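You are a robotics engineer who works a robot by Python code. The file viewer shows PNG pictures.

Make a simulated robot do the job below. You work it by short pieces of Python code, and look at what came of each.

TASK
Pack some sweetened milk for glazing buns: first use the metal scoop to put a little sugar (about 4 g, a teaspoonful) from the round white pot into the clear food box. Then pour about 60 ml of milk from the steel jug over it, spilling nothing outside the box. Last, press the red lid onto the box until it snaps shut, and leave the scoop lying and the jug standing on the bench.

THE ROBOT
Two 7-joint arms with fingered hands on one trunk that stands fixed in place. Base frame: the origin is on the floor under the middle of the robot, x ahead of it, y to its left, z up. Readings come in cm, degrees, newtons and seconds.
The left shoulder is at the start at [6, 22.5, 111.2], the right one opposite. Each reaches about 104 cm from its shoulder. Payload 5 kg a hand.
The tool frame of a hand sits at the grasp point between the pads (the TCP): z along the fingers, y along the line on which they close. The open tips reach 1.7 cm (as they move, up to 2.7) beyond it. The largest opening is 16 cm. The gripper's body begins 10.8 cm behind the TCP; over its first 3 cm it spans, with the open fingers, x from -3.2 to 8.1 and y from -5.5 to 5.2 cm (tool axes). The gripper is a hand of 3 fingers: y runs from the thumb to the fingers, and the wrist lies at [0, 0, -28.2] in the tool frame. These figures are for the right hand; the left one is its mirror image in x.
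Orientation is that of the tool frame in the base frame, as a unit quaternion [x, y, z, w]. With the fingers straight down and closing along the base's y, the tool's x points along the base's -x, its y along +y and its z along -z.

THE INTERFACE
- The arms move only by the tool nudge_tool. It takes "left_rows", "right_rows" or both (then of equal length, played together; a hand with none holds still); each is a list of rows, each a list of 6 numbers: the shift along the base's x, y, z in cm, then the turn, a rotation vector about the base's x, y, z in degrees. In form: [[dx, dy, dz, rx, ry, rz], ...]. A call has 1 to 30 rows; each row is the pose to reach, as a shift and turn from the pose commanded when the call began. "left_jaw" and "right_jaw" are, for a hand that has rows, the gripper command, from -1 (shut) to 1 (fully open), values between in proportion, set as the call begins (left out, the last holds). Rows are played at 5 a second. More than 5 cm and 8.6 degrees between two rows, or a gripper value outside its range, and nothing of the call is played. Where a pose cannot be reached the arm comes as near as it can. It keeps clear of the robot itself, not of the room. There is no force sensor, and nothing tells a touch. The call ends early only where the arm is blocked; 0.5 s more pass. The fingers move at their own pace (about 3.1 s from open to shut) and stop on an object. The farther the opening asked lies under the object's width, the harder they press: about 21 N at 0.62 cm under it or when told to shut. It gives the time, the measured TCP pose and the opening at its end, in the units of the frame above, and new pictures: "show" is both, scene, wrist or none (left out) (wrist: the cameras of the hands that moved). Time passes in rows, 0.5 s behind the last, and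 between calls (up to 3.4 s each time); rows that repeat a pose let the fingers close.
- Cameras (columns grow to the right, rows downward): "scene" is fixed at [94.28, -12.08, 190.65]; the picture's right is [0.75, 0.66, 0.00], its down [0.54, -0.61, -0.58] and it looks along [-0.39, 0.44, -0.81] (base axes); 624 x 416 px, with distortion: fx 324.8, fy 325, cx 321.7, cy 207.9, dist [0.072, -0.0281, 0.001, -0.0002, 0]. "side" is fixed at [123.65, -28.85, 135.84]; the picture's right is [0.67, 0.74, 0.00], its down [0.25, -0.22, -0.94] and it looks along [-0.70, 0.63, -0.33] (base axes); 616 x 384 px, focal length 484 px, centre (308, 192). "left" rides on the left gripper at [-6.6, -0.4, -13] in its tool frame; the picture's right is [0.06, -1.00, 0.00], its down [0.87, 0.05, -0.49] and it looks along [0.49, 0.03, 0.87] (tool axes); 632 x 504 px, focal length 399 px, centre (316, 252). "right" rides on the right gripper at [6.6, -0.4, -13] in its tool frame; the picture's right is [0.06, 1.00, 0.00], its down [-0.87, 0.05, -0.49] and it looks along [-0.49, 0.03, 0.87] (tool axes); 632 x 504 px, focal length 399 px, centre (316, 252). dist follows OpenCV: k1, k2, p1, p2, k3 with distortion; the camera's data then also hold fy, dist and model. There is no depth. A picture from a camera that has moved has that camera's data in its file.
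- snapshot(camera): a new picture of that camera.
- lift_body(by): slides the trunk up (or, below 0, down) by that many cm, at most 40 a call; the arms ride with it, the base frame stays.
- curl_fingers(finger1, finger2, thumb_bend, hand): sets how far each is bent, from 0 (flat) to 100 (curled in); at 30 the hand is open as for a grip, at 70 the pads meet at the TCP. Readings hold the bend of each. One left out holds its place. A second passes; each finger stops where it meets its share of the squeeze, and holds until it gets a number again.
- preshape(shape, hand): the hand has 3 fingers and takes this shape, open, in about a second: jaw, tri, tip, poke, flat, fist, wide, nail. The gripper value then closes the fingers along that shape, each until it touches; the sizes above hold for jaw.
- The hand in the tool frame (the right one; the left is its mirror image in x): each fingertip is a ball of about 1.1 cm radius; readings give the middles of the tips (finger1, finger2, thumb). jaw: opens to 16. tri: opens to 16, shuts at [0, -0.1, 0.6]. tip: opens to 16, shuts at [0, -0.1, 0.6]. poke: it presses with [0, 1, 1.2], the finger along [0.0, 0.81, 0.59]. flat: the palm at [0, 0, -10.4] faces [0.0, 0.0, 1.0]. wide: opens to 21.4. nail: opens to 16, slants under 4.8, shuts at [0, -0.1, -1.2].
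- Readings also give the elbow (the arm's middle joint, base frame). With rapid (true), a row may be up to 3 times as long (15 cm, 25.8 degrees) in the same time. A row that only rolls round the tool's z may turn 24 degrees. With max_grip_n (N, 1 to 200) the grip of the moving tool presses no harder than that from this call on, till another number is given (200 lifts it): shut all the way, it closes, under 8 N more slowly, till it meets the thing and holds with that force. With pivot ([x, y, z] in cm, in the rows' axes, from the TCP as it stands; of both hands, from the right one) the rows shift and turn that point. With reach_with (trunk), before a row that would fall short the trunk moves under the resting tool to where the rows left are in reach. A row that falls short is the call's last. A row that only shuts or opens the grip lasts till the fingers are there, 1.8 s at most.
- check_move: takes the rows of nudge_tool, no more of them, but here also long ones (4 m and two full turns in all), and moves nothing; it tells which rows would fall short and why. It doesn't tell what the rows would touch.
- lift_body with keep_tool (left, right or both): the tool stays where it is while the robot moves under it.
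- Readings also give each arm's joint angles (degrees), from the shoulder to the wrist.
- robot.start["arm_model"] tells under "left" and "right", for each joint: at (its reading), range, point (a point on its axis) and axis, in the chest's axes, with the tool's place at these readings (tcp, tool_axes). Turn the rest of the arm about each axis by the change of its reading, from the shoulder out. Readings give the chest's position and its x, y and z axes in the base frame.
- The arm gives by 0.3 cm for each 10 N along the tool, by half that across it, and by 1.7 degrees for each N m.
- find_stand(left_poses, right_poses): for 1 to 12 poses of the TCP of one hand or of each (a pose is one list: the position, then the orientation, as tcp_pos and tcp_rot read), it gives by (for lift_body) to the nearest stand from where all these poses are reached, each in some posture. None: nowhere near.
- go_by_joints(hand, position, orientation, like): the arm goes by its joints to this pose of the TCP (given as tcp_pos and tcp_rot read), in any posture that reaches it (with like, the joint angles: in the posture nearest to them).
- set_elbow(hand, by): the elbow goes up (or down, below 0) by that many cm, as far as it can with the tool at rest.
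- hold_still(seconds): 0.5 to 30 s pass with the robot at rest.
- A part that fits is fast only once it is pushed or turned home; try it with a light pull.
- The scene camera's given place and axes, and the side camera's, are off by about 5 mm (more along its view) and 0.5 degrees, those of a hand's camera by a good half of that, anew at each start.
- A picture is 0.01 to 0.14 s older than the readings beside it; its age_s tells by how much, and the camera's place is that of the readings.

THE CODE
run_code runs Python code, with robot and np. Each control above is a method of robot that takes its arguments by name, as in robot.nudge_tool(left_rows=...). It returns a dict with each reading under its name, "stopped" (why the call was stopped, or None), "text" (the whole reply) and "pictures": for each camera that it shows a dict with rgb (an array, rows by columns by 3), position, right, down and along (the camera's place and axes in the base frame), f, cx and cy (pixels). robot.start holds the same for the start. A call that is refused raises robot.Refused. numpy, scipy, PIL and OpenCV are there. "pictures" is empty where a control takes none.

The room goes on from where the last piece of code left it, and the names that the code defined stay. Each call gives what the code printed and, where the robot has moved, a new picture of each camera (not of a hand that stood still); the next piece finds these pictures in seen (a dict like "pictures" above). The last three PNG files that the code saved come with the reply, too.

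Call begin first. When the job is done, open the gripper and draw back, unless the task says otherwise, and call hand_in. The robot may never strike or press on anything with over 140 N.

Request:
begin()

```text
The code runs in /workdir/runs/start0.
time: 0.0
left_tcp_pos: [37.46, 48.97, 128.25]
left_tcp_rot: [0.001, 1.0, 0.0, 0.0]
left_opening: 16.0
left_shape: jaw
left_bend: [30.0, 30.0, 30.0]
left_fingertips: [[-1.43, 9.12, 0.66], [1.55, 9.13, 0.61], [0.01, -9.25, 0.52]]
left_joint angles: [24.7, -6.8, 7.0, 84.4, -58.0, 117.8, 29.7]
left_elbow: [5.5, 35.48, 149.31]
right_tcp_pos: [53.09, 1.66, 126.18]
right_tcp_rot: [-0.001, 1.0, 0.001, 0.0]
right_opening: 16.0
right_shape: jaw
right_bend: [30.0, 30.0, 30.0]
right_fingertips: [[1.5, 9.0, 0.73], [-1.48, 9.03, 0.7], [0.06, -9.18, 0.5]]
right_joint angles: [-28.3, 33.0, 18.2, 63.7, -66.5, 122.6, -88.2]
right_elbow: [27.28, -21.25, 145.54]
trunk travel left (down, up): [-50.0, 9.0]
chest position: [-0.02, -0.06, 111.17]
chest axes: [[1.0, 0.0004, -0.0001], [-0.0004, 1.0, -0.0001], [0.0001, 0.0001, 1.0]]
at 0 s; pictures: scene, right, left, side
```

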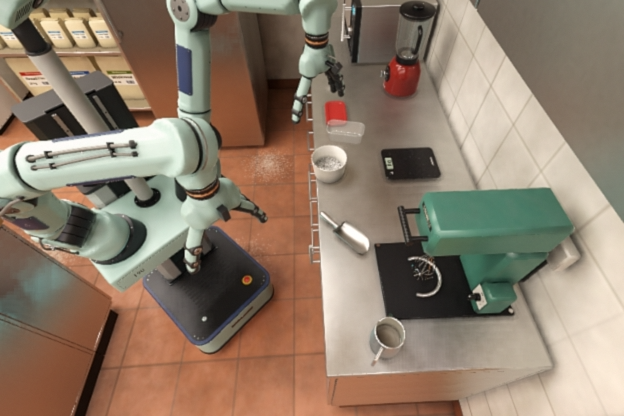

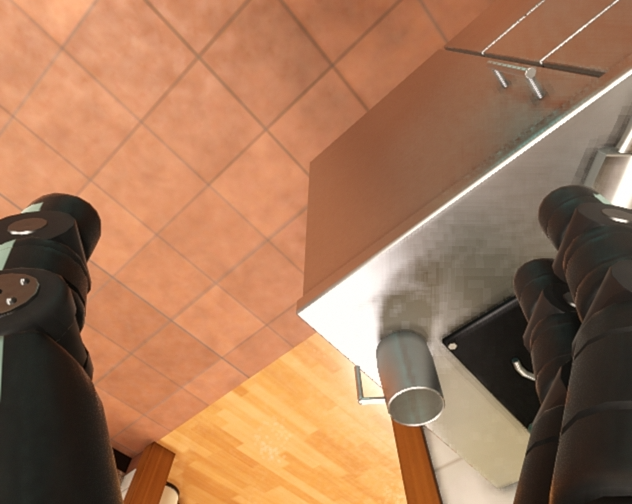

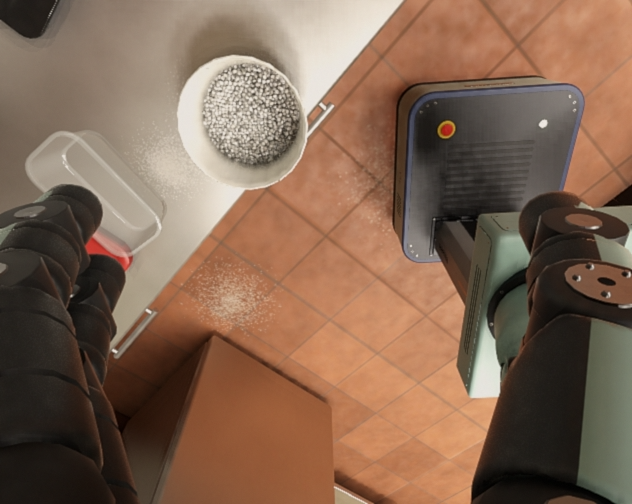

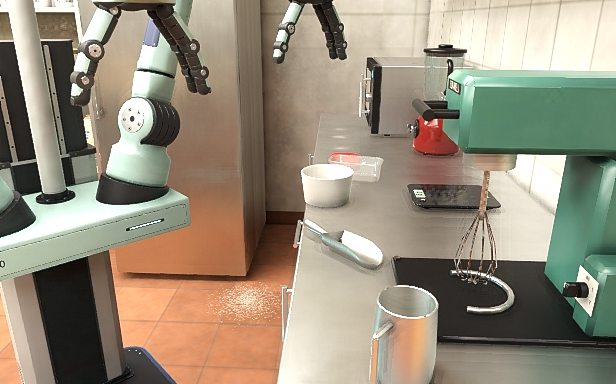

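```python
import numpy as np, cv2, json
from PIL import Image
s=robot.start
print(s.keys())
print(s['text'])
print(json.dumps(s['arm_model'],default=str))
for k,p in s['pictures'].items():
    print(k,{a:(b if a!='rgb' else b.shape) for a,b in p.items()})
def crop(p,box,name,sc=4):
    im=Image.fromarray(p['rgb'] if isinstance(p,dict) else p).crop(box)
    im=im.resize((im.width*sc,im.height*sc),Image.BICUBIC); im.save(name)
crop(s['pictures']['scene'],(280,60,480,400),'a.png',3)
crop(s['pictures']['side'],(270,120,530,384),'b.png',4)
crop(s['pictures']['left'],(0,30,330,300),'c.png',3)
```

```text
dict_keys(['stopped', 'text', 'time', 'left_tcp_pos', 'left_tcp_rot', 'left_opening', 'left_shape', 'left_bend', 'left_fingertips', 'left_joint angles', 'left_elbow', 'right_tcp_pos', 'right_tcp_rot', 'right_opening', 'right_shape', 'right_bend', 'right_fingertips', 'right_joint angles', 'right_elbow', 'trunk travel left (down, up)', 'chest position', 'chest axes', 'pictures', 'arm_model'])
time: 0.0
left_tcp_pos: [37.46, 48.97, 128.25]
left_tcp_rot: [0.001, 1.0, 0.0, 0.0]
left_opening: 16.0
left_shape: jaw
left_bend: [30.0, 30.0, 30.0]
left_fingertips: [[-1.43, 9.12, 0.66], [1.55, 9.13, 0.61], [0.01, -9.25, 0.52]]
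left_joint angles: [24.7, -6.8, 7.0, 84.4, -58.0, 117.8, 29.7]
left_elbow: [5.5, 35.48, 149.31]
right_tcp_pos: [53.09, 1.66, 126.18]
right_tcp_rot: [-0.001, 1.0, 0.001, 0.0]
right_opening: 16.0
right_shape: jaw
right_bend: [30.0, 30.0, 30.0]
right_fingertips: [[1.5, 9.0, 0.73], [-1.48, 9.03, 0.7], [0.06, -9.18, 0.5]]
right_joint angles: [-28.3, 33.0, 18.2, 63.7, -66.5, 122.6, -88.2]
right_elbow: [27.28, -21.25, 145.54]
trunk travel left (down, up): [-50.0, 9.0]
chest position: [-0.02, -0.06, 111.17]
chest axes: [[1.0, 0.0004, -0.0001], [-0.0004, 1.0, -0.0001], [0.0001, 0.0001, 1.0]]
{"left": {"at": [24.69, -6.78, 6.95, 84.4, -57.99, 117.78, 29.73], "range": [[-129.0, 129.0], [-84.0, 118.0], [-147.0, 147.0], [2.0, 147.0], [-164.0, 164.0], [-164.0, 164.0], [-172.0, 172.0]], "point": [[5.99, 16.62, -16.03], [5.99, 22.47, 0.01], [4.7, 26.01, 11.46], [5.36, 35.54, 38.18], [15.12, 40.52, 42.98], [37.49, 48.95, 45.37], [37.49, 48.95, 38.37]], "axis": [[-0.0001, 0.3428, 0.9394], [-0.4176, 0.8536, -0.3115], [0.1073, -0.2941, -0.9498], [-0.3053, 0.8993, -0.313], [-0.9312, -0.3507, -0.0994], [-0.7521, 0.4291, 0.5002], [0.0, 0.0, 1.0]], "slides": [false, false, false, false, false, false, false], "tcp": [37.49, 48.95, 17.2], "tool_axes": [[-1.0, -0.0004, 0.0], [-0.0004, 1.0, 0.0], [0.0, 0.0, -1.0]]}, "right": {"at": [-28.32, 32.98, 18.21, 63.66, -66.47, 122.59, -88.17], "range": [[-129.0, 129.0], [-84.0, 118.0], [-147.0, 147.0], [2.0, 147.0], [-164.0, 164.0], [-164.0, 164.0], [-172.0, 172.0]], "point": [[5.99, -16.64, -16.04], [5.99, -22.49, 0.01], [11.77, -23.04, 10.57], [27.39, -21.23, 34.2], [36.12, -14.97, 39.45], [53.14, 1.58, 43.16], [53.14, 1.59, 36.16]], "axis": [[0.0001, 0.343, -0.9393], [-0.4744, 0.8269, 0.3019], [0.4792, -0.0452, 0.8766], [-0.6814, 0.6103, 0.404], [0.7084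, 0.6887, 0.1544], [-0.0273, 0.8662, -0.499], [-0.0004, 0.0014, -1.0]], "slides": [false, false, false, false, false, false, false], "tcp": [53.13, 1.62, 14.99], "tool_axes": [[-1.0, 0.0006, 0.0004], [0.0006, 1.0, 0.0014], [-0.0004, 0.0014, -1.0]]}}
scene {'position': array([ 94.28, -12.08, 190.65]), 'right': array([0.7474, 0.6644, 0.    ]), 'down': array([ 0.5395, -0.6069, -0.5836]), 'along': array([-0.3877,  0.4362, -0.812 ]), 'f': 324.8, 'cx': 321.7, 'cy': 207.9, 'fy': 325.0, 'dist': array([ 0.072 , -0.0281,  0.001 , -0.0002,  0.    ]), 'model': 'radial', 'age_s': 0.109, 'rgb': (416, 624, 3)}
right {'position': array([ 46.5 ,   1.28, 139.25]), 'right': array([-0.0629,  0.998 ,  0.0024]), 'down': array([0.8691, 0.0536, 0.4917]), 'along': array([ 0.4906,  0.033 , -0.8708]), 'f': 399.0, 'cx': 316.0, 'cy': 252.0, 'age_s': 0.085, 'rgb': (504, 632, 3)}
left {'position': array([ 43.97,  48.6 , 141.52]), 'right': array([-6.000e-02, -9.982e-01, -6.000e-04]), 'down': array([-0.8688,  0.052 ,  0.4923]), 'along': array([-0.4913,  0.03  , -0.8704]), 'f': 399.0, 'cx': 316.0, 'cy': 252.0, 'age_s': 0.086, 'rgb': (504, 632, 3)}
side {'position': array([123.65, -28.85, 135.84]), 'right': array([0.6673, 0.7448, 0.    ]), 'down': array([ 0.2492, -0.2232, -0.9424]), 'along': array([-0.7019,  0.6288, -0.3346]), 'f': 483.8, 'cx': 308.0, 'cy': 192.0, 'age_s': 0.09, 'rgb': (384, 616, 3)}
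at 0 s; pictures: a.png, b.png, c.png
```

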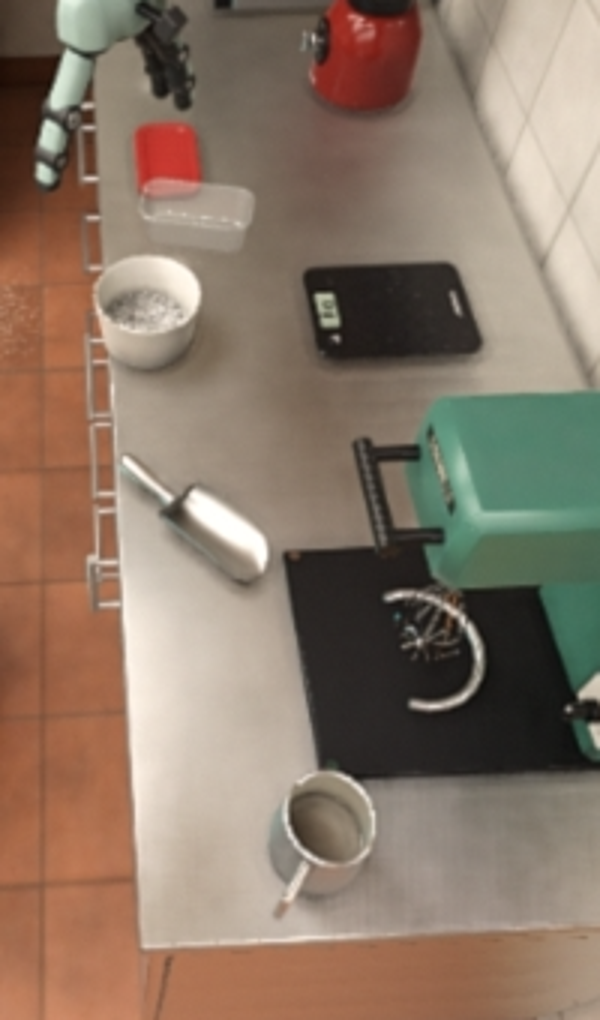

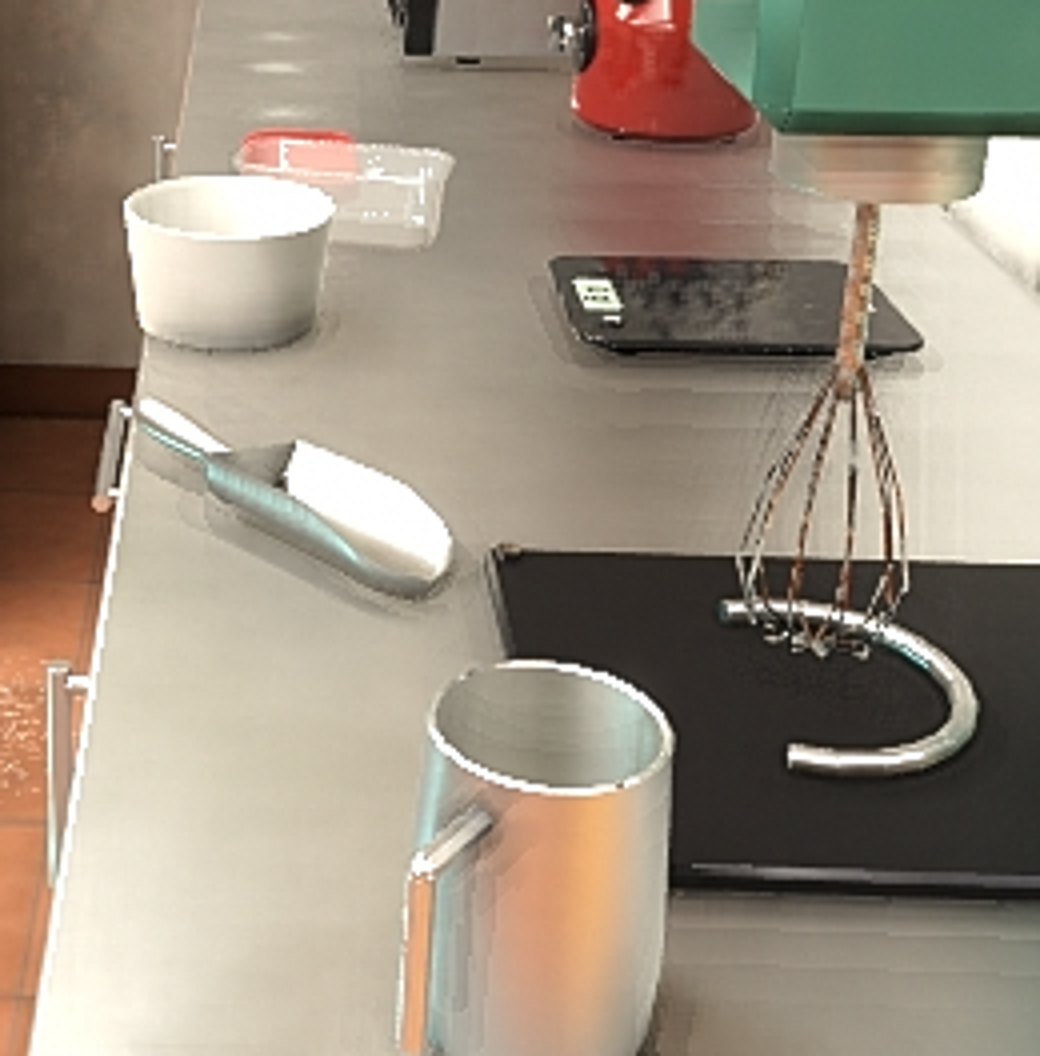

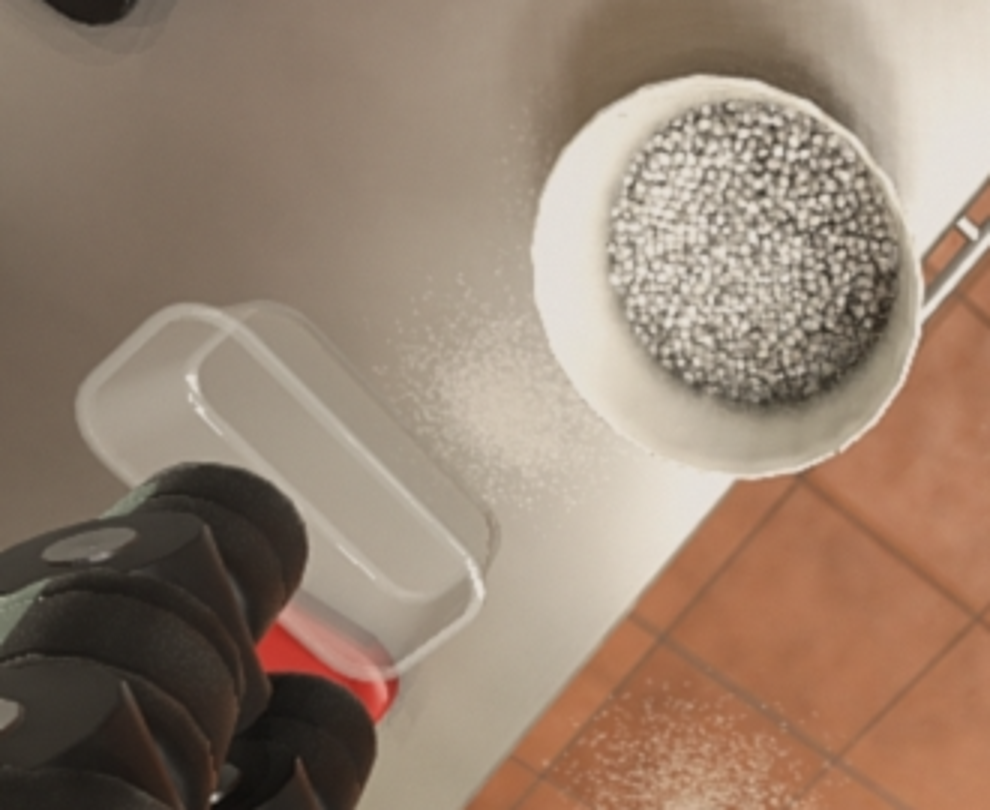

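```python
from scipy.spatial.transform import Rotation as Ro, Slerp
from scipy.optimize import least_squares
np.set_printoptions(precision=2,suppress=True,linewidth=160)
def Kd(p):
    K=np.array([[p['f'],0,p['cx']],[0,p.get('fy',p['f']),p['cy']],[0,0,1.]])
    return K,np.array(p.get('dist',np.zeros(5)),float)
def Rc(p): return np.array([p['right'],p['down'],p['along']],float)
def ray(p,uv):
    K,d=Kd(p); x=cv2.undistortPoints(np.array([[uv]],float),K,d)[0,0]
    v=Rc(p).T@np.array([x[0],x[1],1.]); return np.array(p['position'],float),v/np.linalg.norm(v)
def proj(p,P):
    P=np.atleast_2d(np.array(P,float)); K,d=Kd(p)
    Q=(P-p['position'])@Rc(p).T
    return cv2.projectPoints(Q,np.zeros(3),np.zeros(3),K,d)[0][:,0]
def onz(p,uv,z):
    o,v=ray(p,uv); return o+v*(z-o[2])/v[2]
def tri(*obs):
    A=np.zeros((3,3));b=np.zeros(3)
    rs=[ray(p,uv) for p,uv in obs]
    for o,v in rs:
        M=np.eye(3)-np.outer(v,v);A+=M;b+=M@o
    X=np.linalg.solve(A,b)
    return X,[round(float(np.linalg.norm(np.cross(X-o,v))),2) for o,v in rs]
P0=s['pictures']; sc,sd,L0,R0=P0['scene'],P0['side'],P0['left'],P0['right']
print('pot rim c',tri((sc,(329.3,157)),(sd,(327.5,171.5)),(L0,(242.5,122))))
print('jug rim c',tri((sc,(390,333)),(sd,(407.7,302)),(R0,(416,406))))
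print('bench corner',tri((sc,(327,375.5)),(R0,(298,313))))
print('mixer base corner',tri((sc,(377.5,245)),(sd,(397,257.5))))
print('scoop handle end',tri((sc,(322,213.5)),(sd,(306,222))))
print('scoop tip',tri((sc,(367,251)),(sd,(380,267))))
print('box rim',tri((sc,(345.5,127)),(sd,(356,160.5)),(L0,(94,194))))
print('scale disp',tri((sc,(388.5,163.5)),(sd,(419.5,193.5))))
print('lid',tri((sc,(336,112)),(sd,(344,156))))
```

```text
pot rim c (array([35.83, 57.21, 98.24]), [0.74, 0.4, 0.36])
jug rim c (array([ 91.66,  17.83, 101.14]), [0.26, 0.37, 0.43])
bench corner (array([85.03,  0.81, 90.23]), [0.24, 0.24])
mixer base corner (array([71.68, 41.85, 91.65]), [0.37, 0.37])
scoop handle end (array([49.22, 37.97, 93.26]), [0.55, 0.55])
scoop tip (array([70.11, 38.44, 90.11]), [0.23, 0.23])
box rim (array([27.87, 77.13, 95.81]), [0.86, 0.47, 0.41])
scale disp (array([52.45, 75.92, 91.83]), [0.43, 0.43])
lid (array([15.79, 85.02, 93.24]), [0.83, 0.83])
at 0 s; pictures: none, as the robot has not moved
```

```python
def ortho(p,z,x0,x1,y0,y1,res=10,name=None,grid=5):
    # picture: right = +x, up = +y
    xs=np.arange(x0,x1,1/res);ys=np.arange(y1,y0,-1/res)
    X,Y=np.meshgrid(xs,ys);P=np.stack([X.ravel(),Y.ravel(),np.full(X.size,z)],1)
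    K,d=Kd(p);Q=(P-p['position'])@Rc(p).T
    x=Q[:,0]/Q[:,2];y=Q[:,1]/Q[:,2];r2=x*x+y*y
    k=1+d[0]*r2+d[1]*r2*r2
    u=(x*k+2*d[2]*x*y+d[3]*(r2+2*x*x))*K[0,0]+K[0,2];v=(y*k+d[2]*(r2+2*y*y)+2*d[3]*x*y)*K[1,1]+K[1,2]
    u[Q[:,2]<0]=-5
    im=cv2.remap(np.ascontiguousarray(p['rgb']),u.reshape(X.shape).astype('f4'),v.reshape(X.shape).astype('f4'),cv2.INTER_CUBIC)
    if grid:
        o=im.copy()
        for g in np.arange(np.ceil(x0/grid)*grid,x1,grid):
            c=int(round((g-x0)*res));cv2.line(o,(c,0),(c,im.shape[0]),(0,255,255),1);cv2.putText(im,'%g'%g,(c+2,12),0,0.4,(0,0,255),1);cv2.putText(o,'%g'%g,(c+2,12),0,0.4,(0,0,255),1)
        for g in np.arange(np.ceil(y0/grid)*grid,y1,grid):
            c=int(round((y1-g)*res));cv2.line(o,(0,c),(im.shape[1],c),(0,255,255),1);cv2.putText(im,'%g'%g,(2,c-2),0,0.4,(0,0,255),1);cv2.putText(o,'%g'%g,(2,c-2),0,0.4,(0,0,255),1)
        im=cv2.addWeighted(im,0.7,o,0.3,0)
    if name: Image.fromarray(im).save(name)
    return im
ortho(sc,90.3,-10,120,-10,125,8,'a.png',10);
```

```text
at 0 s; pictures: a.png
```

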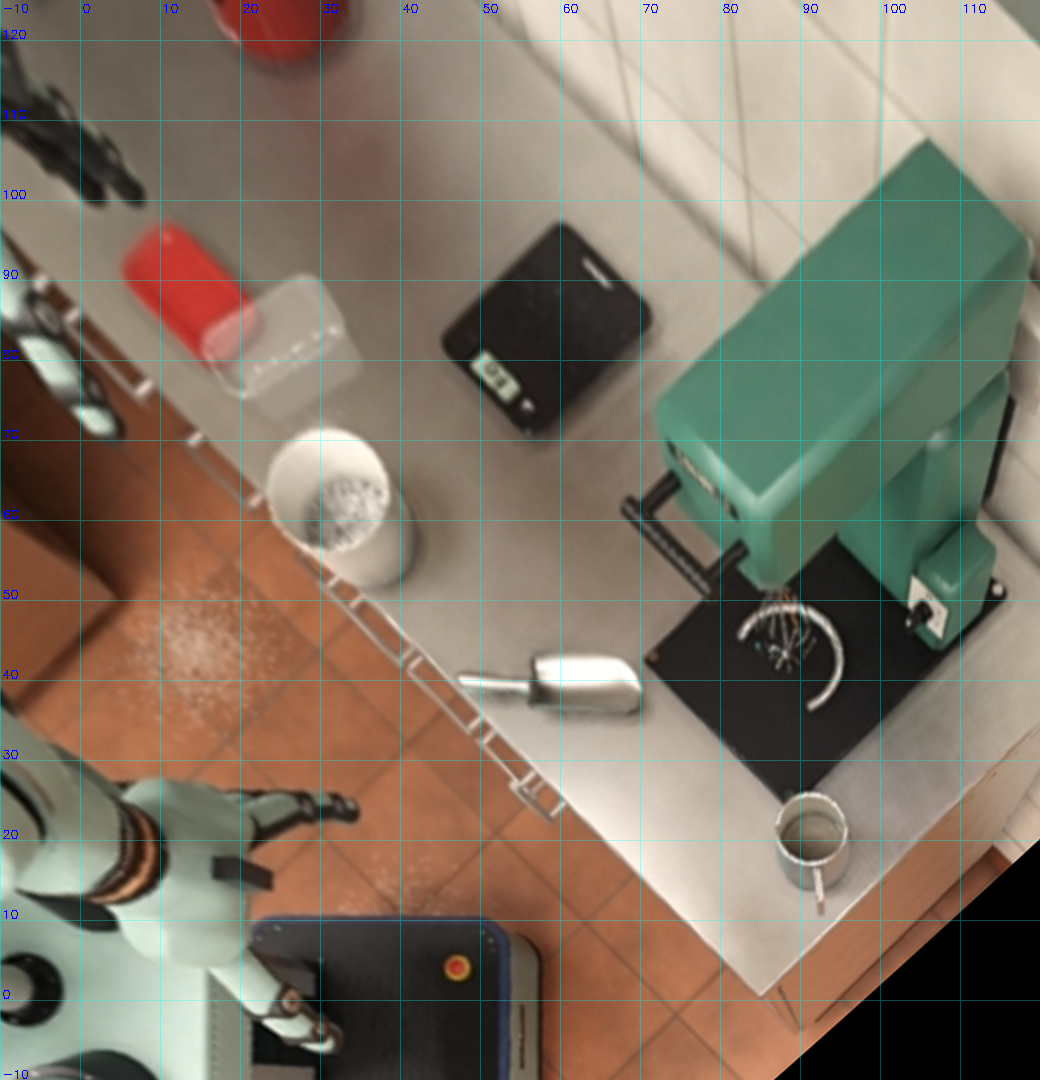

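```python
print('mixer handle a',tri((sc,(400.5,207)),(sd,(416,103))))
print('mixer handle b',tri((sc,(408,243)),(sd,(428,115))))
print('mixer head near top',tri((sc,(431,231)),(sd,(470,80))))
print('whisk bottom',tri((sc,(421,272)),(sd,(475,279))))
last=s
CMD={h:[np.array(s[h+'_tcp_pos'],float),Ro.from_quat(s[h+'_tcp_rot'])] for h in('left','right')}
def meas(h,r=None):
    r=r or last; return np.array(r[h+'_tcp_pos'],float),Ro.from_quat(r[h+'_tcp_rot'])
def sync(h):
    CMD[h]=list(meas(h))
def rep(h,r=None):
    r=r or last;p,R=meas(h,r)
    print(h,'t',r['time'],'pos',p,'err',p-CMD[h][0],'rerr',(R*CMD[h][1].inv()).as_rotvec(degrees=True),'open',r[h+'_opening'],'J',r[h+'_joint angles'],'elb',r[h+'_elbow'],'chest',r['chest position'][2],'stop',r['stopped'])
def frame(z,y=None,x=None):
    z=np.array(z,float);z/=np.linalg.norm(z)
    if y is not None:
        y=np.array(y,float);y=y-z*(y@z);y/=np.linalg.norm(y);x=np.cross(y,z)
    else:
        x=np.array(x,float);x=x-z*(x@z);x/=np.linalg.norm(x);y=np.cross(z,x)
    return Ro.from_matrix(np.stack([x,y,z],1))
def rv(ax,deg):
    ax=np.array(ax,float);return Ro.from_rotvec(ax/np.linalg.norm(ax)*np.radians(deg))
def interp(p0,R0,p1,R1,v=2.5,w=5,ease=True,off=None):
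    # off: point in tool frame that goes along a straight line
    off=np.zeros(3) if off is None else np.array(off,float)
    p1=np.array(p1,float);d=(R1*R0.inv()).as_rotvec()
    a0=p0+R0.apply(off);a1=p1+R1.apply(off)
    L=max(np.linalg.norm(p1-p0),np.linalg.norm(a1-a0)+np.linalg.norm(d)*np.linalg.norm(off))
    n=max(L/v,np.degrees(np.linalg.norm(d))/w)
    n=int(np.ceil(n*(1.5 if ease else 1)-1e-6));n=max(n,1);out=[]
    for i in range(1,n+1):
        t=i/n
        if ease:t=t*t*(3-2*t)
        R=Ro.from_rotvec(d*t)*R0
        out.append((a0+(a1-a0)*t-R.apply(off),R))
    return out
def torows(h,poses):
    p0,R0=CMD[h]
    return [[float(x) for x in list(p-p0)+list((R*R0.inv()).as_rotvec(degrees=True))] for p,R in poses]
def play(h,poses,jaw=None,show=None,quiet=False,**kw):
    global last
    for i in range(0,len(poses),30):
        ch=poses[i:i+30];a={h+'_rows':torows(h,ch)}
        if jaw is not None and i==0:a[h+'_jaw']=float(jaw)
        if show and i+30>=len(poses):a['show']=show
        a.update(kw)
        last=robot.nudge_tool(**a)
        CMD[h]=[np.array(ch[-1][0],float),ch[-1][1]]
        p,R=meas(h)
        if last['stopped'] or np.linalg.norm(p-CMD[h][0])>1.5 or (R*CMD[h][1].inv()).magnitude()>0.1:
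            print('!!! PROBLEM',last['text']);rep(h);sync(h);raise RuntimeError('short')
    if not quiet:rep(h)
    return last
def go(h,p=None,R=None,v=3,w=5.5,d=None,off=None,ease=True,**kw):
    p0,R0=CMD[h]
    if p is None:p=p0
    if d is not None:p=np.array(p,float)+d
    if R is None:R=R0
    return play(h,interp(p0,R0,p,R,v,w,ease,off),**kw)
def chk(h,poses):
    r=robot.check_move(**{h+'_rows':torows(h,[(np.array(p,float),R) for p,R in poses])});print(r['text']);return r
def snap(c):
    r=robot.snapshot(camera=c);return r['pictures'][c]
def save(p,name): Image.fromarray(p['rgb']).save(name)
CAMP={'left':np.array([-6.6,-0.4,-13]),'right':np.array([6.6,-0.4,-13])}
RD=Ro.from_quat([0,1,0,0])
# camera looking straight down: tilt tool so that camera axis is vertical
def lookpose(h,campos,yaw,tilt=29.4):
    R=rv([0,0,1],yaw)*RD*rv([0,1,0],-tilt if h=='left' else tilt)
    return np.array(campos,float)-R.apply(CAMP[h]),R
p,R=lookpose('left',[25,82,128],45);print(p,R.as_matrix())
chk('left',[(p,R)])
```

```text
mixer handle a (array([ 76.64,  37.44, 123.2 ]), [0.39, 0.39])
mixer handle b (array([ 83.93,  30.  , 123.11]), [0.18, 0.18])
mixer head near top (array([ 87.24,  33.48, 127.9 ]), [0.42, 0.42])
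whisk bottom (array([88.21, 42.  , 93.78]), [0.29, 0.29])
[ 25.16  82.73 113.43] [[-0.62 -0.71  0.35]
 [-0.62  0.71  0.35]
 [-0.49  0.   -0.87]]
every row is in reach
left fingertips at the last pose, as now bent (base frame): [[19.9, 90.3, 113.8], [18.0, 88.4, 112.3], [31.9, 76.4, 113.1]]
at 0 s; pictures: scene, side
```

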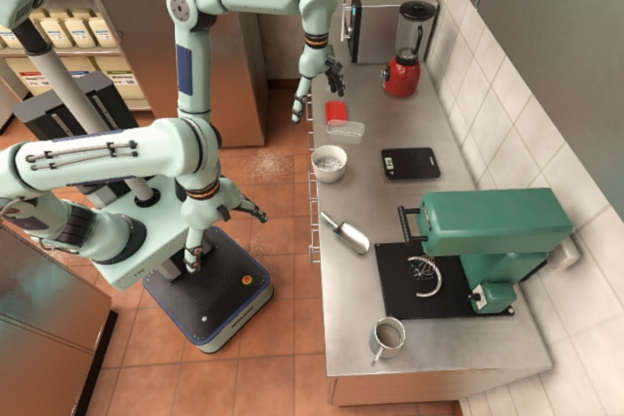

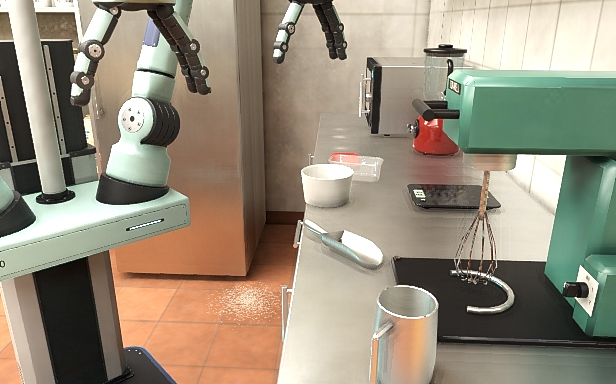

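```python
print('fridge corner',tri((sc,(264,146)),(sd,(246,275)),(L0,(213,335))))
print(onz(L0,(331,404),0),onz(L0,(125,430),0),onz(sc,(268,90),0))
p,R=lookpose('left',[23,79,130],45)
go('left',p,R,show='wrist');L1=last['pictures']['left']
```

```text
fridge corner (array([-70.65, 101.26,   6.24]), [1.43, 0.8, 0.84])
[-126.91   51.15    0.  ] [-140.99  164.13    0.  ] [-128.55  160.62    0.  ]
left t 4.3 pos [ 23.26  79.68 115.66] err [ 0.1  -0.05  0.23] rerr [-0.24  0.05  0.3 ] open 16.0 J [37.2, -6.9, -35.8, 96.6, -6.0, 52.0, 40.0] elb [3.32, 37.11, 148.99] chest 111.17 stop None
at 4 s; pictures: scene, left, side
```

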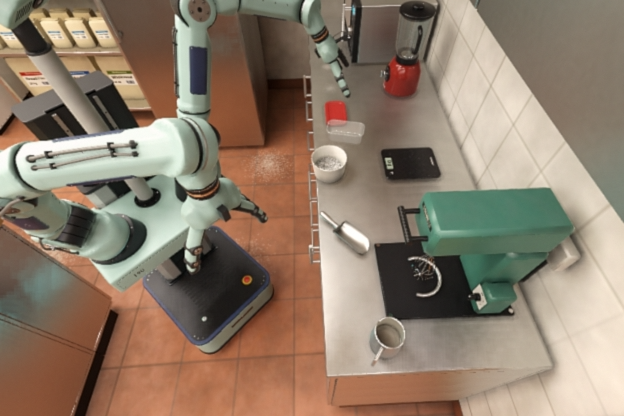

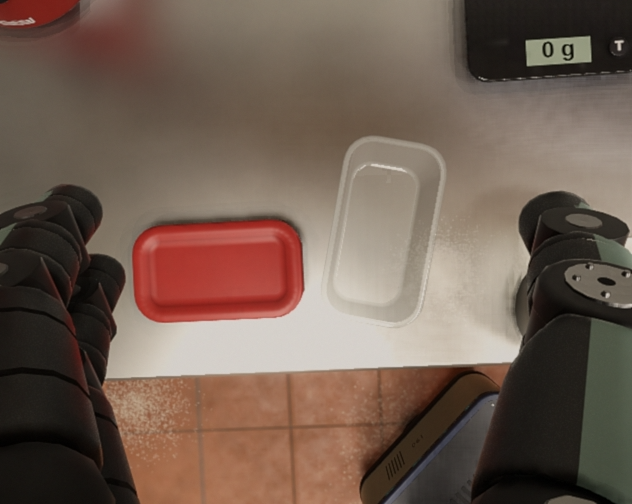

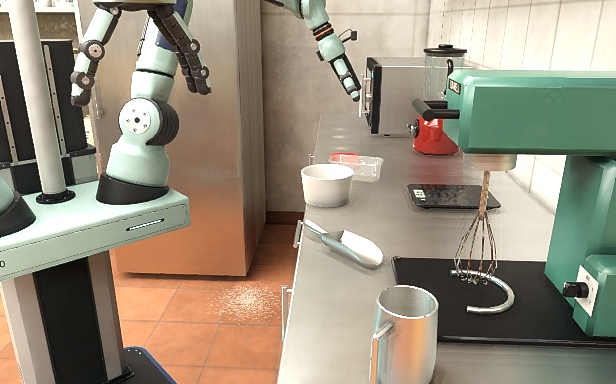

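```python
p,R=lookpose('left',[26,76,119],45)
go('left',p,R,show='wrist');L2=last['pictures']['left']
p,R=lookpose('left',[15,86,119],45)
go('left',p,R,show='wrist');L3=last['pictures']['left']
p,R=lookpose('left',[3,64,112],45,75)
print(p)
go('left',p,R,show='wrist');L4=last['pictures']['left']
crop(L2,(160,60,560,440),'a.png',2);crop(L3,(120,100,520,400),'b.png',2);crop(L4,(100,100,532,400),'c.png',3)
```

```text
left t 6.0 pos [ 26.24  76.86 104.62] err [0.08 0.13 0.19] rerr [-0.14  0.09  0.33] open 16.0 J [35.4, -2.4, -36.9, 111.5, 7.9, 30.5, 39.6] elb [5.84, 38.87, 148.02] chest 111.17 stop None
left t 8.0 pos [ 15.21  86.69 104.53] err [ 0.05 -0.04  0.1 ] rerr [-0.14  0.09  0.33] open 16.0 J [52.2, 11.3, -45.4, 93.8, 31.3, 53.6, -0.1] elb [10.33, 45.37, 144.32] chest 111.17 stop None
[ 10.39  71.95 102.26]
left t 11.1 pos [ 10.34  71.9  102.45] err [-0.05 -0.05  0.19] rerr [0.05 0.06 0.11] open 16.0 J [79.1, 16.1, -42.0, 139.7, 74.1, 110.4, -109.8] elb [6.29, 48.55, 141.95] chest 111.17 stop None
at 11 s; pictures: scene, left, side, a.png, b.png, c.png
```

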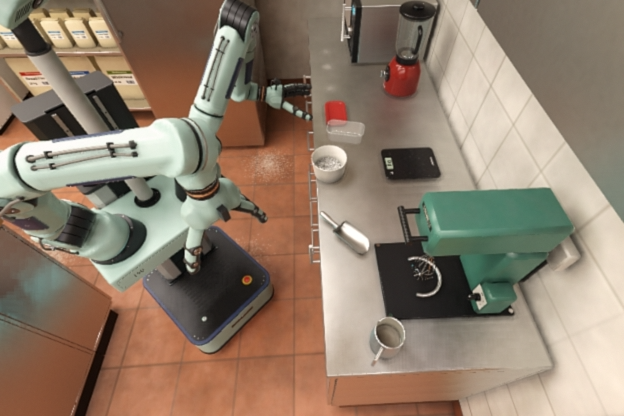

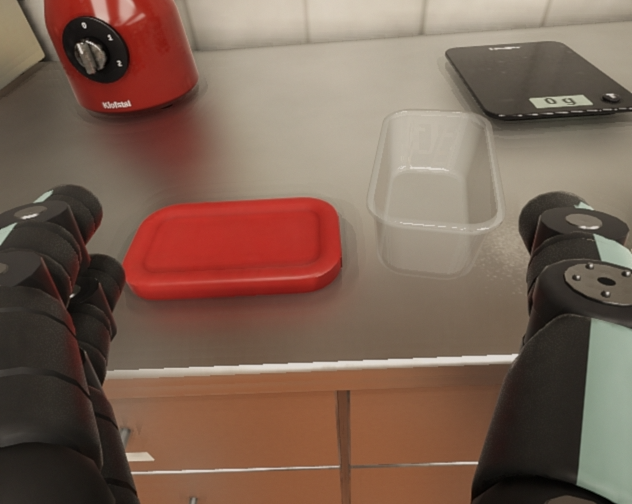

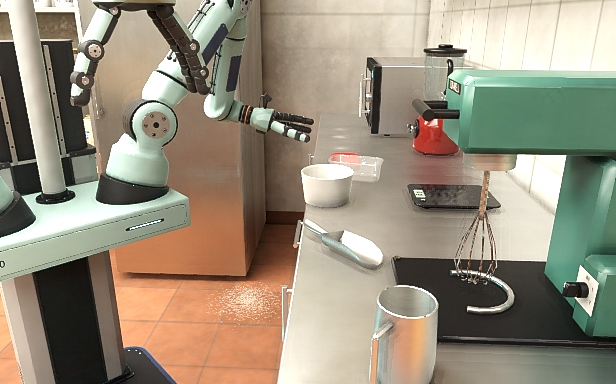

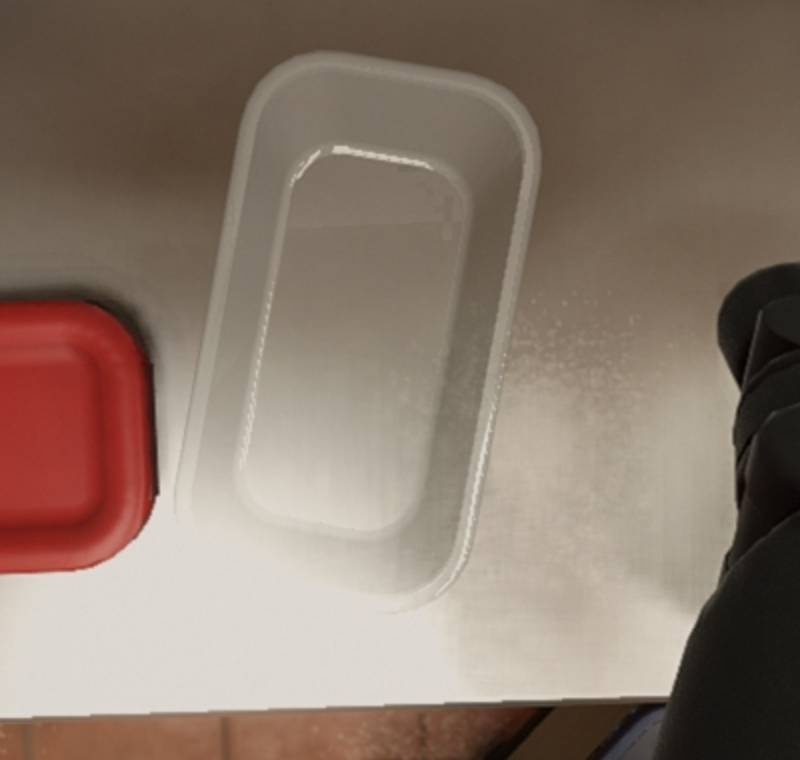

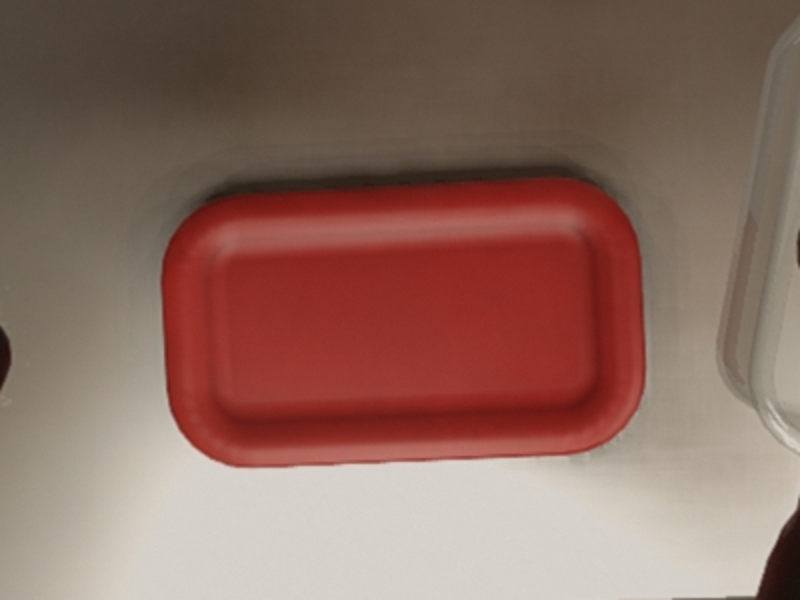

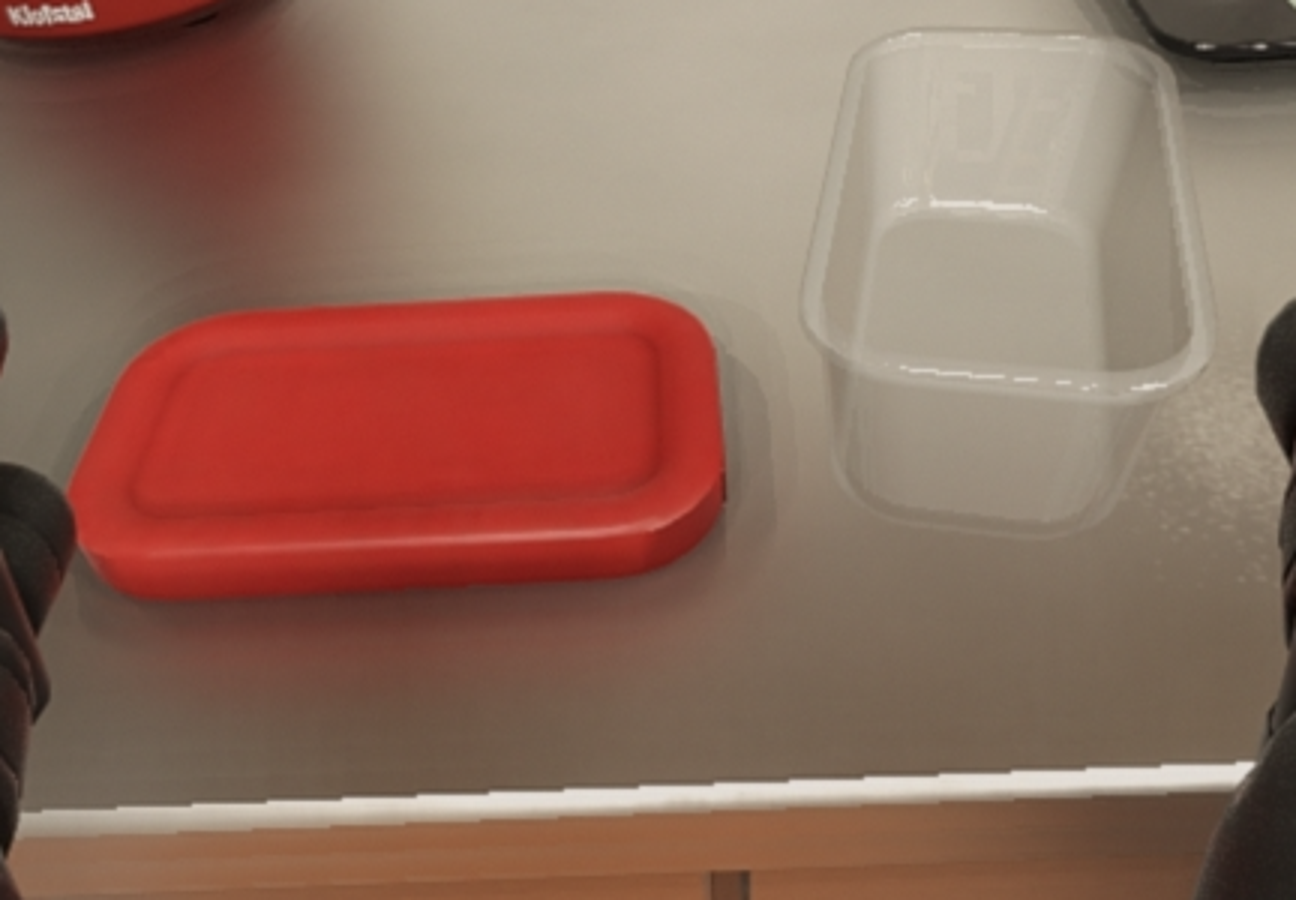

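```python
def cp(pts,o,k): return [((x+0.5)/k-0.5+o[0],(y+0.5)/k-0.5+o[1]) for x,y in pts]
def sdrr(P,c,yaw,a,b,r):
    d=P[:,:2]-c;cs,sn=np.cos(np.radians(yaw)),np.sin(np.radians(yaw))
    q=np.abs(np.stack([d[:,0]*cs+d[:,1]*sn,-d[:,0]*sn+d[:,1]*cs],1))-[a-r,b-r]
    return np.linalg.norm(np.maximum(q,0),axis=1)+np.minimum(q.max(1),0)-r
def fitrr(obs,x0,fix={}):
    names=['cx','cy','z','yaw','a','b','r'];free=[i for i,n in enumerate(names) if n not in fix]
    x0=np.array(x0,float)
    for n in fix:x0[names.index(n)]=fix[n]
    rs=[ray(p,uv) for p,pts in obs for uv in pts];O=np.array([r[0] for r in rs]);V=np.array([r[1] for r in rs])
    def f(y):
        x=x0.copy();x[free]=y
        P=O+V*((x[2]-O[:,2])/V[:,2])[:,None]
        return sdrr(P,x[:2],*x[3:])
    r=least_squares(f,x0[free],loss='soft_l1',f_scale=0.1);x=x0.copy();x[free]=r.x
    print(dict(zip(names,np.round(x,2).tolist())),'rms',round(float(np.sqrt(np.mean(r.fun**2))),3));return x
def rrpts(x,n=8):
    cx,cy,z,yaw,a,b,r=x;pts=[]
    for k,(sx,sy) in enumerate([(1,1),(-1,1),(-1,-1),(1,-1)]):
        for t in np.linspace(0,np.pi/2,n):
            pts.append([sx*(a-r)+r*np.cos(t+k*np.pi/2),sy*(b-r)+r*np.sin(t+k*np.pi/2),0])
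    return rv([0,0,1],yaw).apply(pts)+[cx,cy,z]
def overlay(p,curves,box,name,k=3,closed=True):
    im=np.array(Image.fromarray(p['rgb']).crop(box).resize(((box[2]-box[0])*k,(box[3]-box[1])*k),Image.BICUBIC))
    cols=[(0,255,0),(0,128,255),(255,0,255),(255,255,0),(0,255,255),(255,128,0)]
    for i,c in enumerate(curves):
        uv=(proj(p,c)-box[:2]+0.5)*k-0.5
        if len(uv)==1: cv2.circle(im,tuple(int(v) for v in np.round(uv[0])),3,cols[i%6],1)
        else: cv2.polylines(im,[np.round(uv*8).astype(np.int32)],closed,cols[i%6],1,cv2.LINE_AA,3)
    Image.fromarray(im).save(name)
box0=fitrr([(L2,cp([(330,51),(470,72),(541,165),(515,320),(470,560),(415,610),(177,500),(205,320),(243,110),(275,68),(515,98)],(160,60),2)),
 (L4,cp([(920,28),(1080,32),(1175,75),(1200,220),(1216,330),(1190,385),(1120,402),(920,385),(830,355),(800,300),(822,190),(848,65)],(100,100),3)),
 (L1,[(378,136),(425,144),(446,168),(434,240),(420,310),(395,327),(345,317),(322,290),(333,220),(344,155)])],[28,77,96,35,8,4.5,2])
bot=fitrr([(L2,cp([(235,490),(260,527),(380,540),(425,495),(472,210),(440,168),(330,145),(288,185)],(160,60),2)),
 (L4,cp([(835,460),(870,505),(1040,538),(1110,505),(960,203),(1040,207)],(100,100),3))],[28,77,90,35,7,3.5,2])
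def redcont(p):
    im=p['rgb'].astype(int);m=((im[...,0]-im[...,1]>55)&(im[...,0]>2.1*im[...,1])).astype('u1')
    cs,_=cv2.findContours(m,cv2.RETR_EXTERNAL,cv2.CHAIN_APPROX_NONE);return max(cs,key=cv2.contourArea)[:,0]
lid0=fitrr([(L3,redcont(L3)[::6].astype(float)),(L1,redcont(L1)[::6].astype(float)),(L4,cp([(300,308),(450,299),(600,292)],(100,100),3))],[15,87,92,-45,8,4.5,2])
print('lid bottom',fitrr([(L4,cp([(200,600),(400,588),(600,577)],(100,100),3))],lid0,dict(zip(['cx','cy','yaw','a','b','r'],lid0[[0,1,3,4,5,6]]))))
print('scale disp',tri((L1,(558.5,50.5)),(L4,(557,101.5)),(sc,(388.5,163.5))))
lb=lid0.copy();lb[2]=90
overlay(L4,[rrpts(box0),rrpts(bot),rrpts(lid0),rrpts(lb)],(100,100,532,400),'a.png')
overlay(L1,[rrpts(box0),rrpts(bot),rrpts(lid0),rrpts(lb)],(100,100,532,400),'b.png')
```

```text
{'cx': 27.46, 'cy': 76.67, 'z': 95.52, 'yaw': 32.13, 'a': 8.13, 'b': 4.46, 'r': 2.62} rms 0.091
{'cx': 27.26, 'cy': 76.53, 'z': 90.34, 'yaw': 31.62, 'a': 7.14, 'b': 3.51, 'r': 2.5} rms 0.071
{'cx': 14.26, 'cy': 86.14, 'z': 91.14, 'yaw': -44.47, 'a': 8.29, 'b': 4.5, 'r': 2.54} rms 0.186
{'cx': 14.26, 'cy': 86.14, 'z': 89.22, 'yaw': -44.47, 'a': 8.29, 'b': 4.5, 'r': 2.54} rms 0.008
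lid bottom [ 14.26  86.14  89.22 -44.47   8.29   4.5    2.54]
scale disp (array([52.36, 76.04, 91.3 ]), [0.44, 0.18, 0.59])
at 11 s; pictures: a.png, b.png
```

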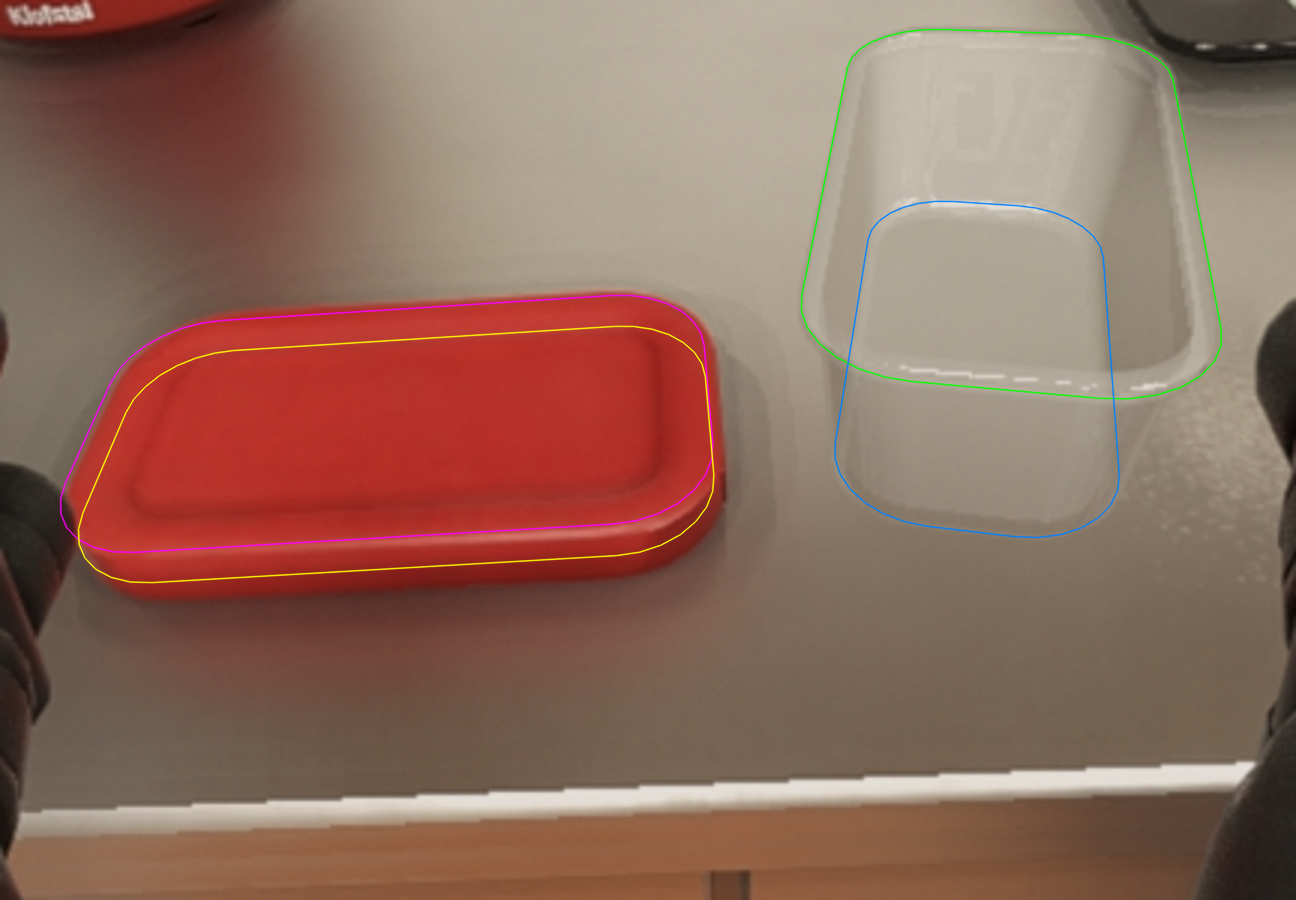

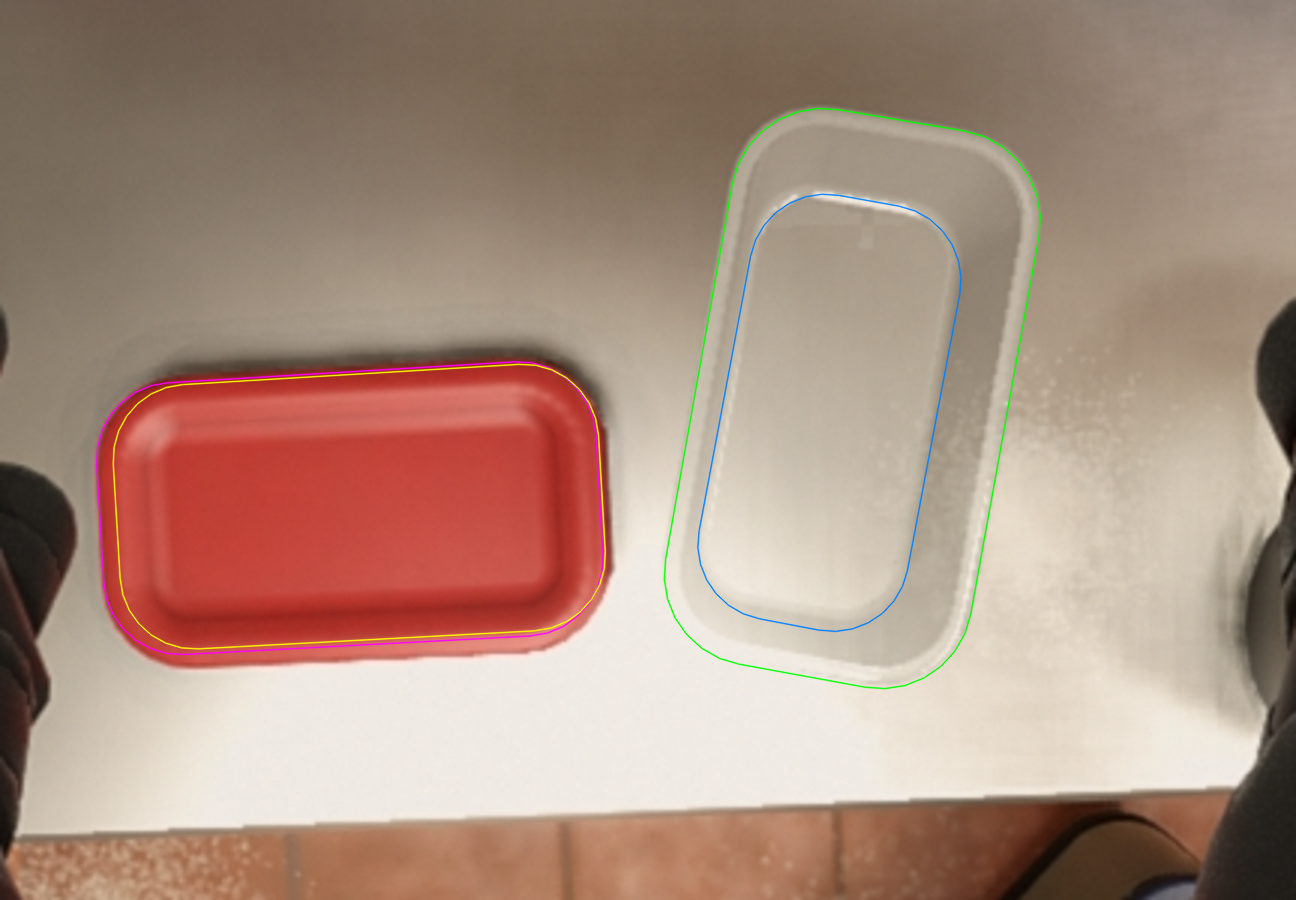

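```python
p,R=lookpose('left',[20,72,128],45)
go('left',p,R)
p,R=lookpose('left',[52,76,126],45)
go('left',p,R,show='wrist');L5=last['pictures']['left']
p,R=lookpose('left',[36,57,123],30)
go('left',p,R,show='wrist');L6=last['pictures']['left']
p,R=lookpose('left',[56,38,123],0)
go('left',p,R,show='wrist');L7=last['pictures']['left']
save(L5,'a.png');crop(L6,(160,100,480,400),'b.png',3);crop(L7,(200,40,440,380),'c.png',3)
```

```text
left t 14.1 pos [ 20.11  72.75 113.44] err [-0.05  0.02  0.01] rerr [-0.03  0.05 -0.03] open 16.0 J [87.6, -14.8, 4.8, 112.2, 12.4, 48.6, 23.3] elb [6.02, 29.93, 150.96] chest 111.19 stop None
left t 17.7 pos [ 52.25  76.66 111.59] err [ 0.09 -0.07  0.16] rerr [-0.03  0.05 -0.03] open 16.0 J [69.7, 17.0, 36.6, 80.5, -51.2, 54.7, 94.5] elb [13.28, 47.46, 142.04] chest 111.15 stop None
left t 20.8 pos [ 36.38  57.65 108.58] err [ 0.03 -0.01  0.15] rerr [-0.08 -0.28  0.29] open 16.0 J [72.7, -18.3, 20.4, 128.2, 5.8, 30.7, 47.2] elb [4.43, 27.3, 151.39] chest 111.17 stop None
left t 24.0 pos [ 56.72  38.38 108.62] err [ 0.09 -0.02  0.19] rerr [-0.03  0.08  0.11] open 16.0 J [80.8, 4.3, 72.5, 117.9, -42.1, 36.7, 89.5] elb [10.4, 39.41, 147.57] chest 111.19 stop None
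at 24 s; pictures: scene, left, side, a.png, b.png, c.png
```

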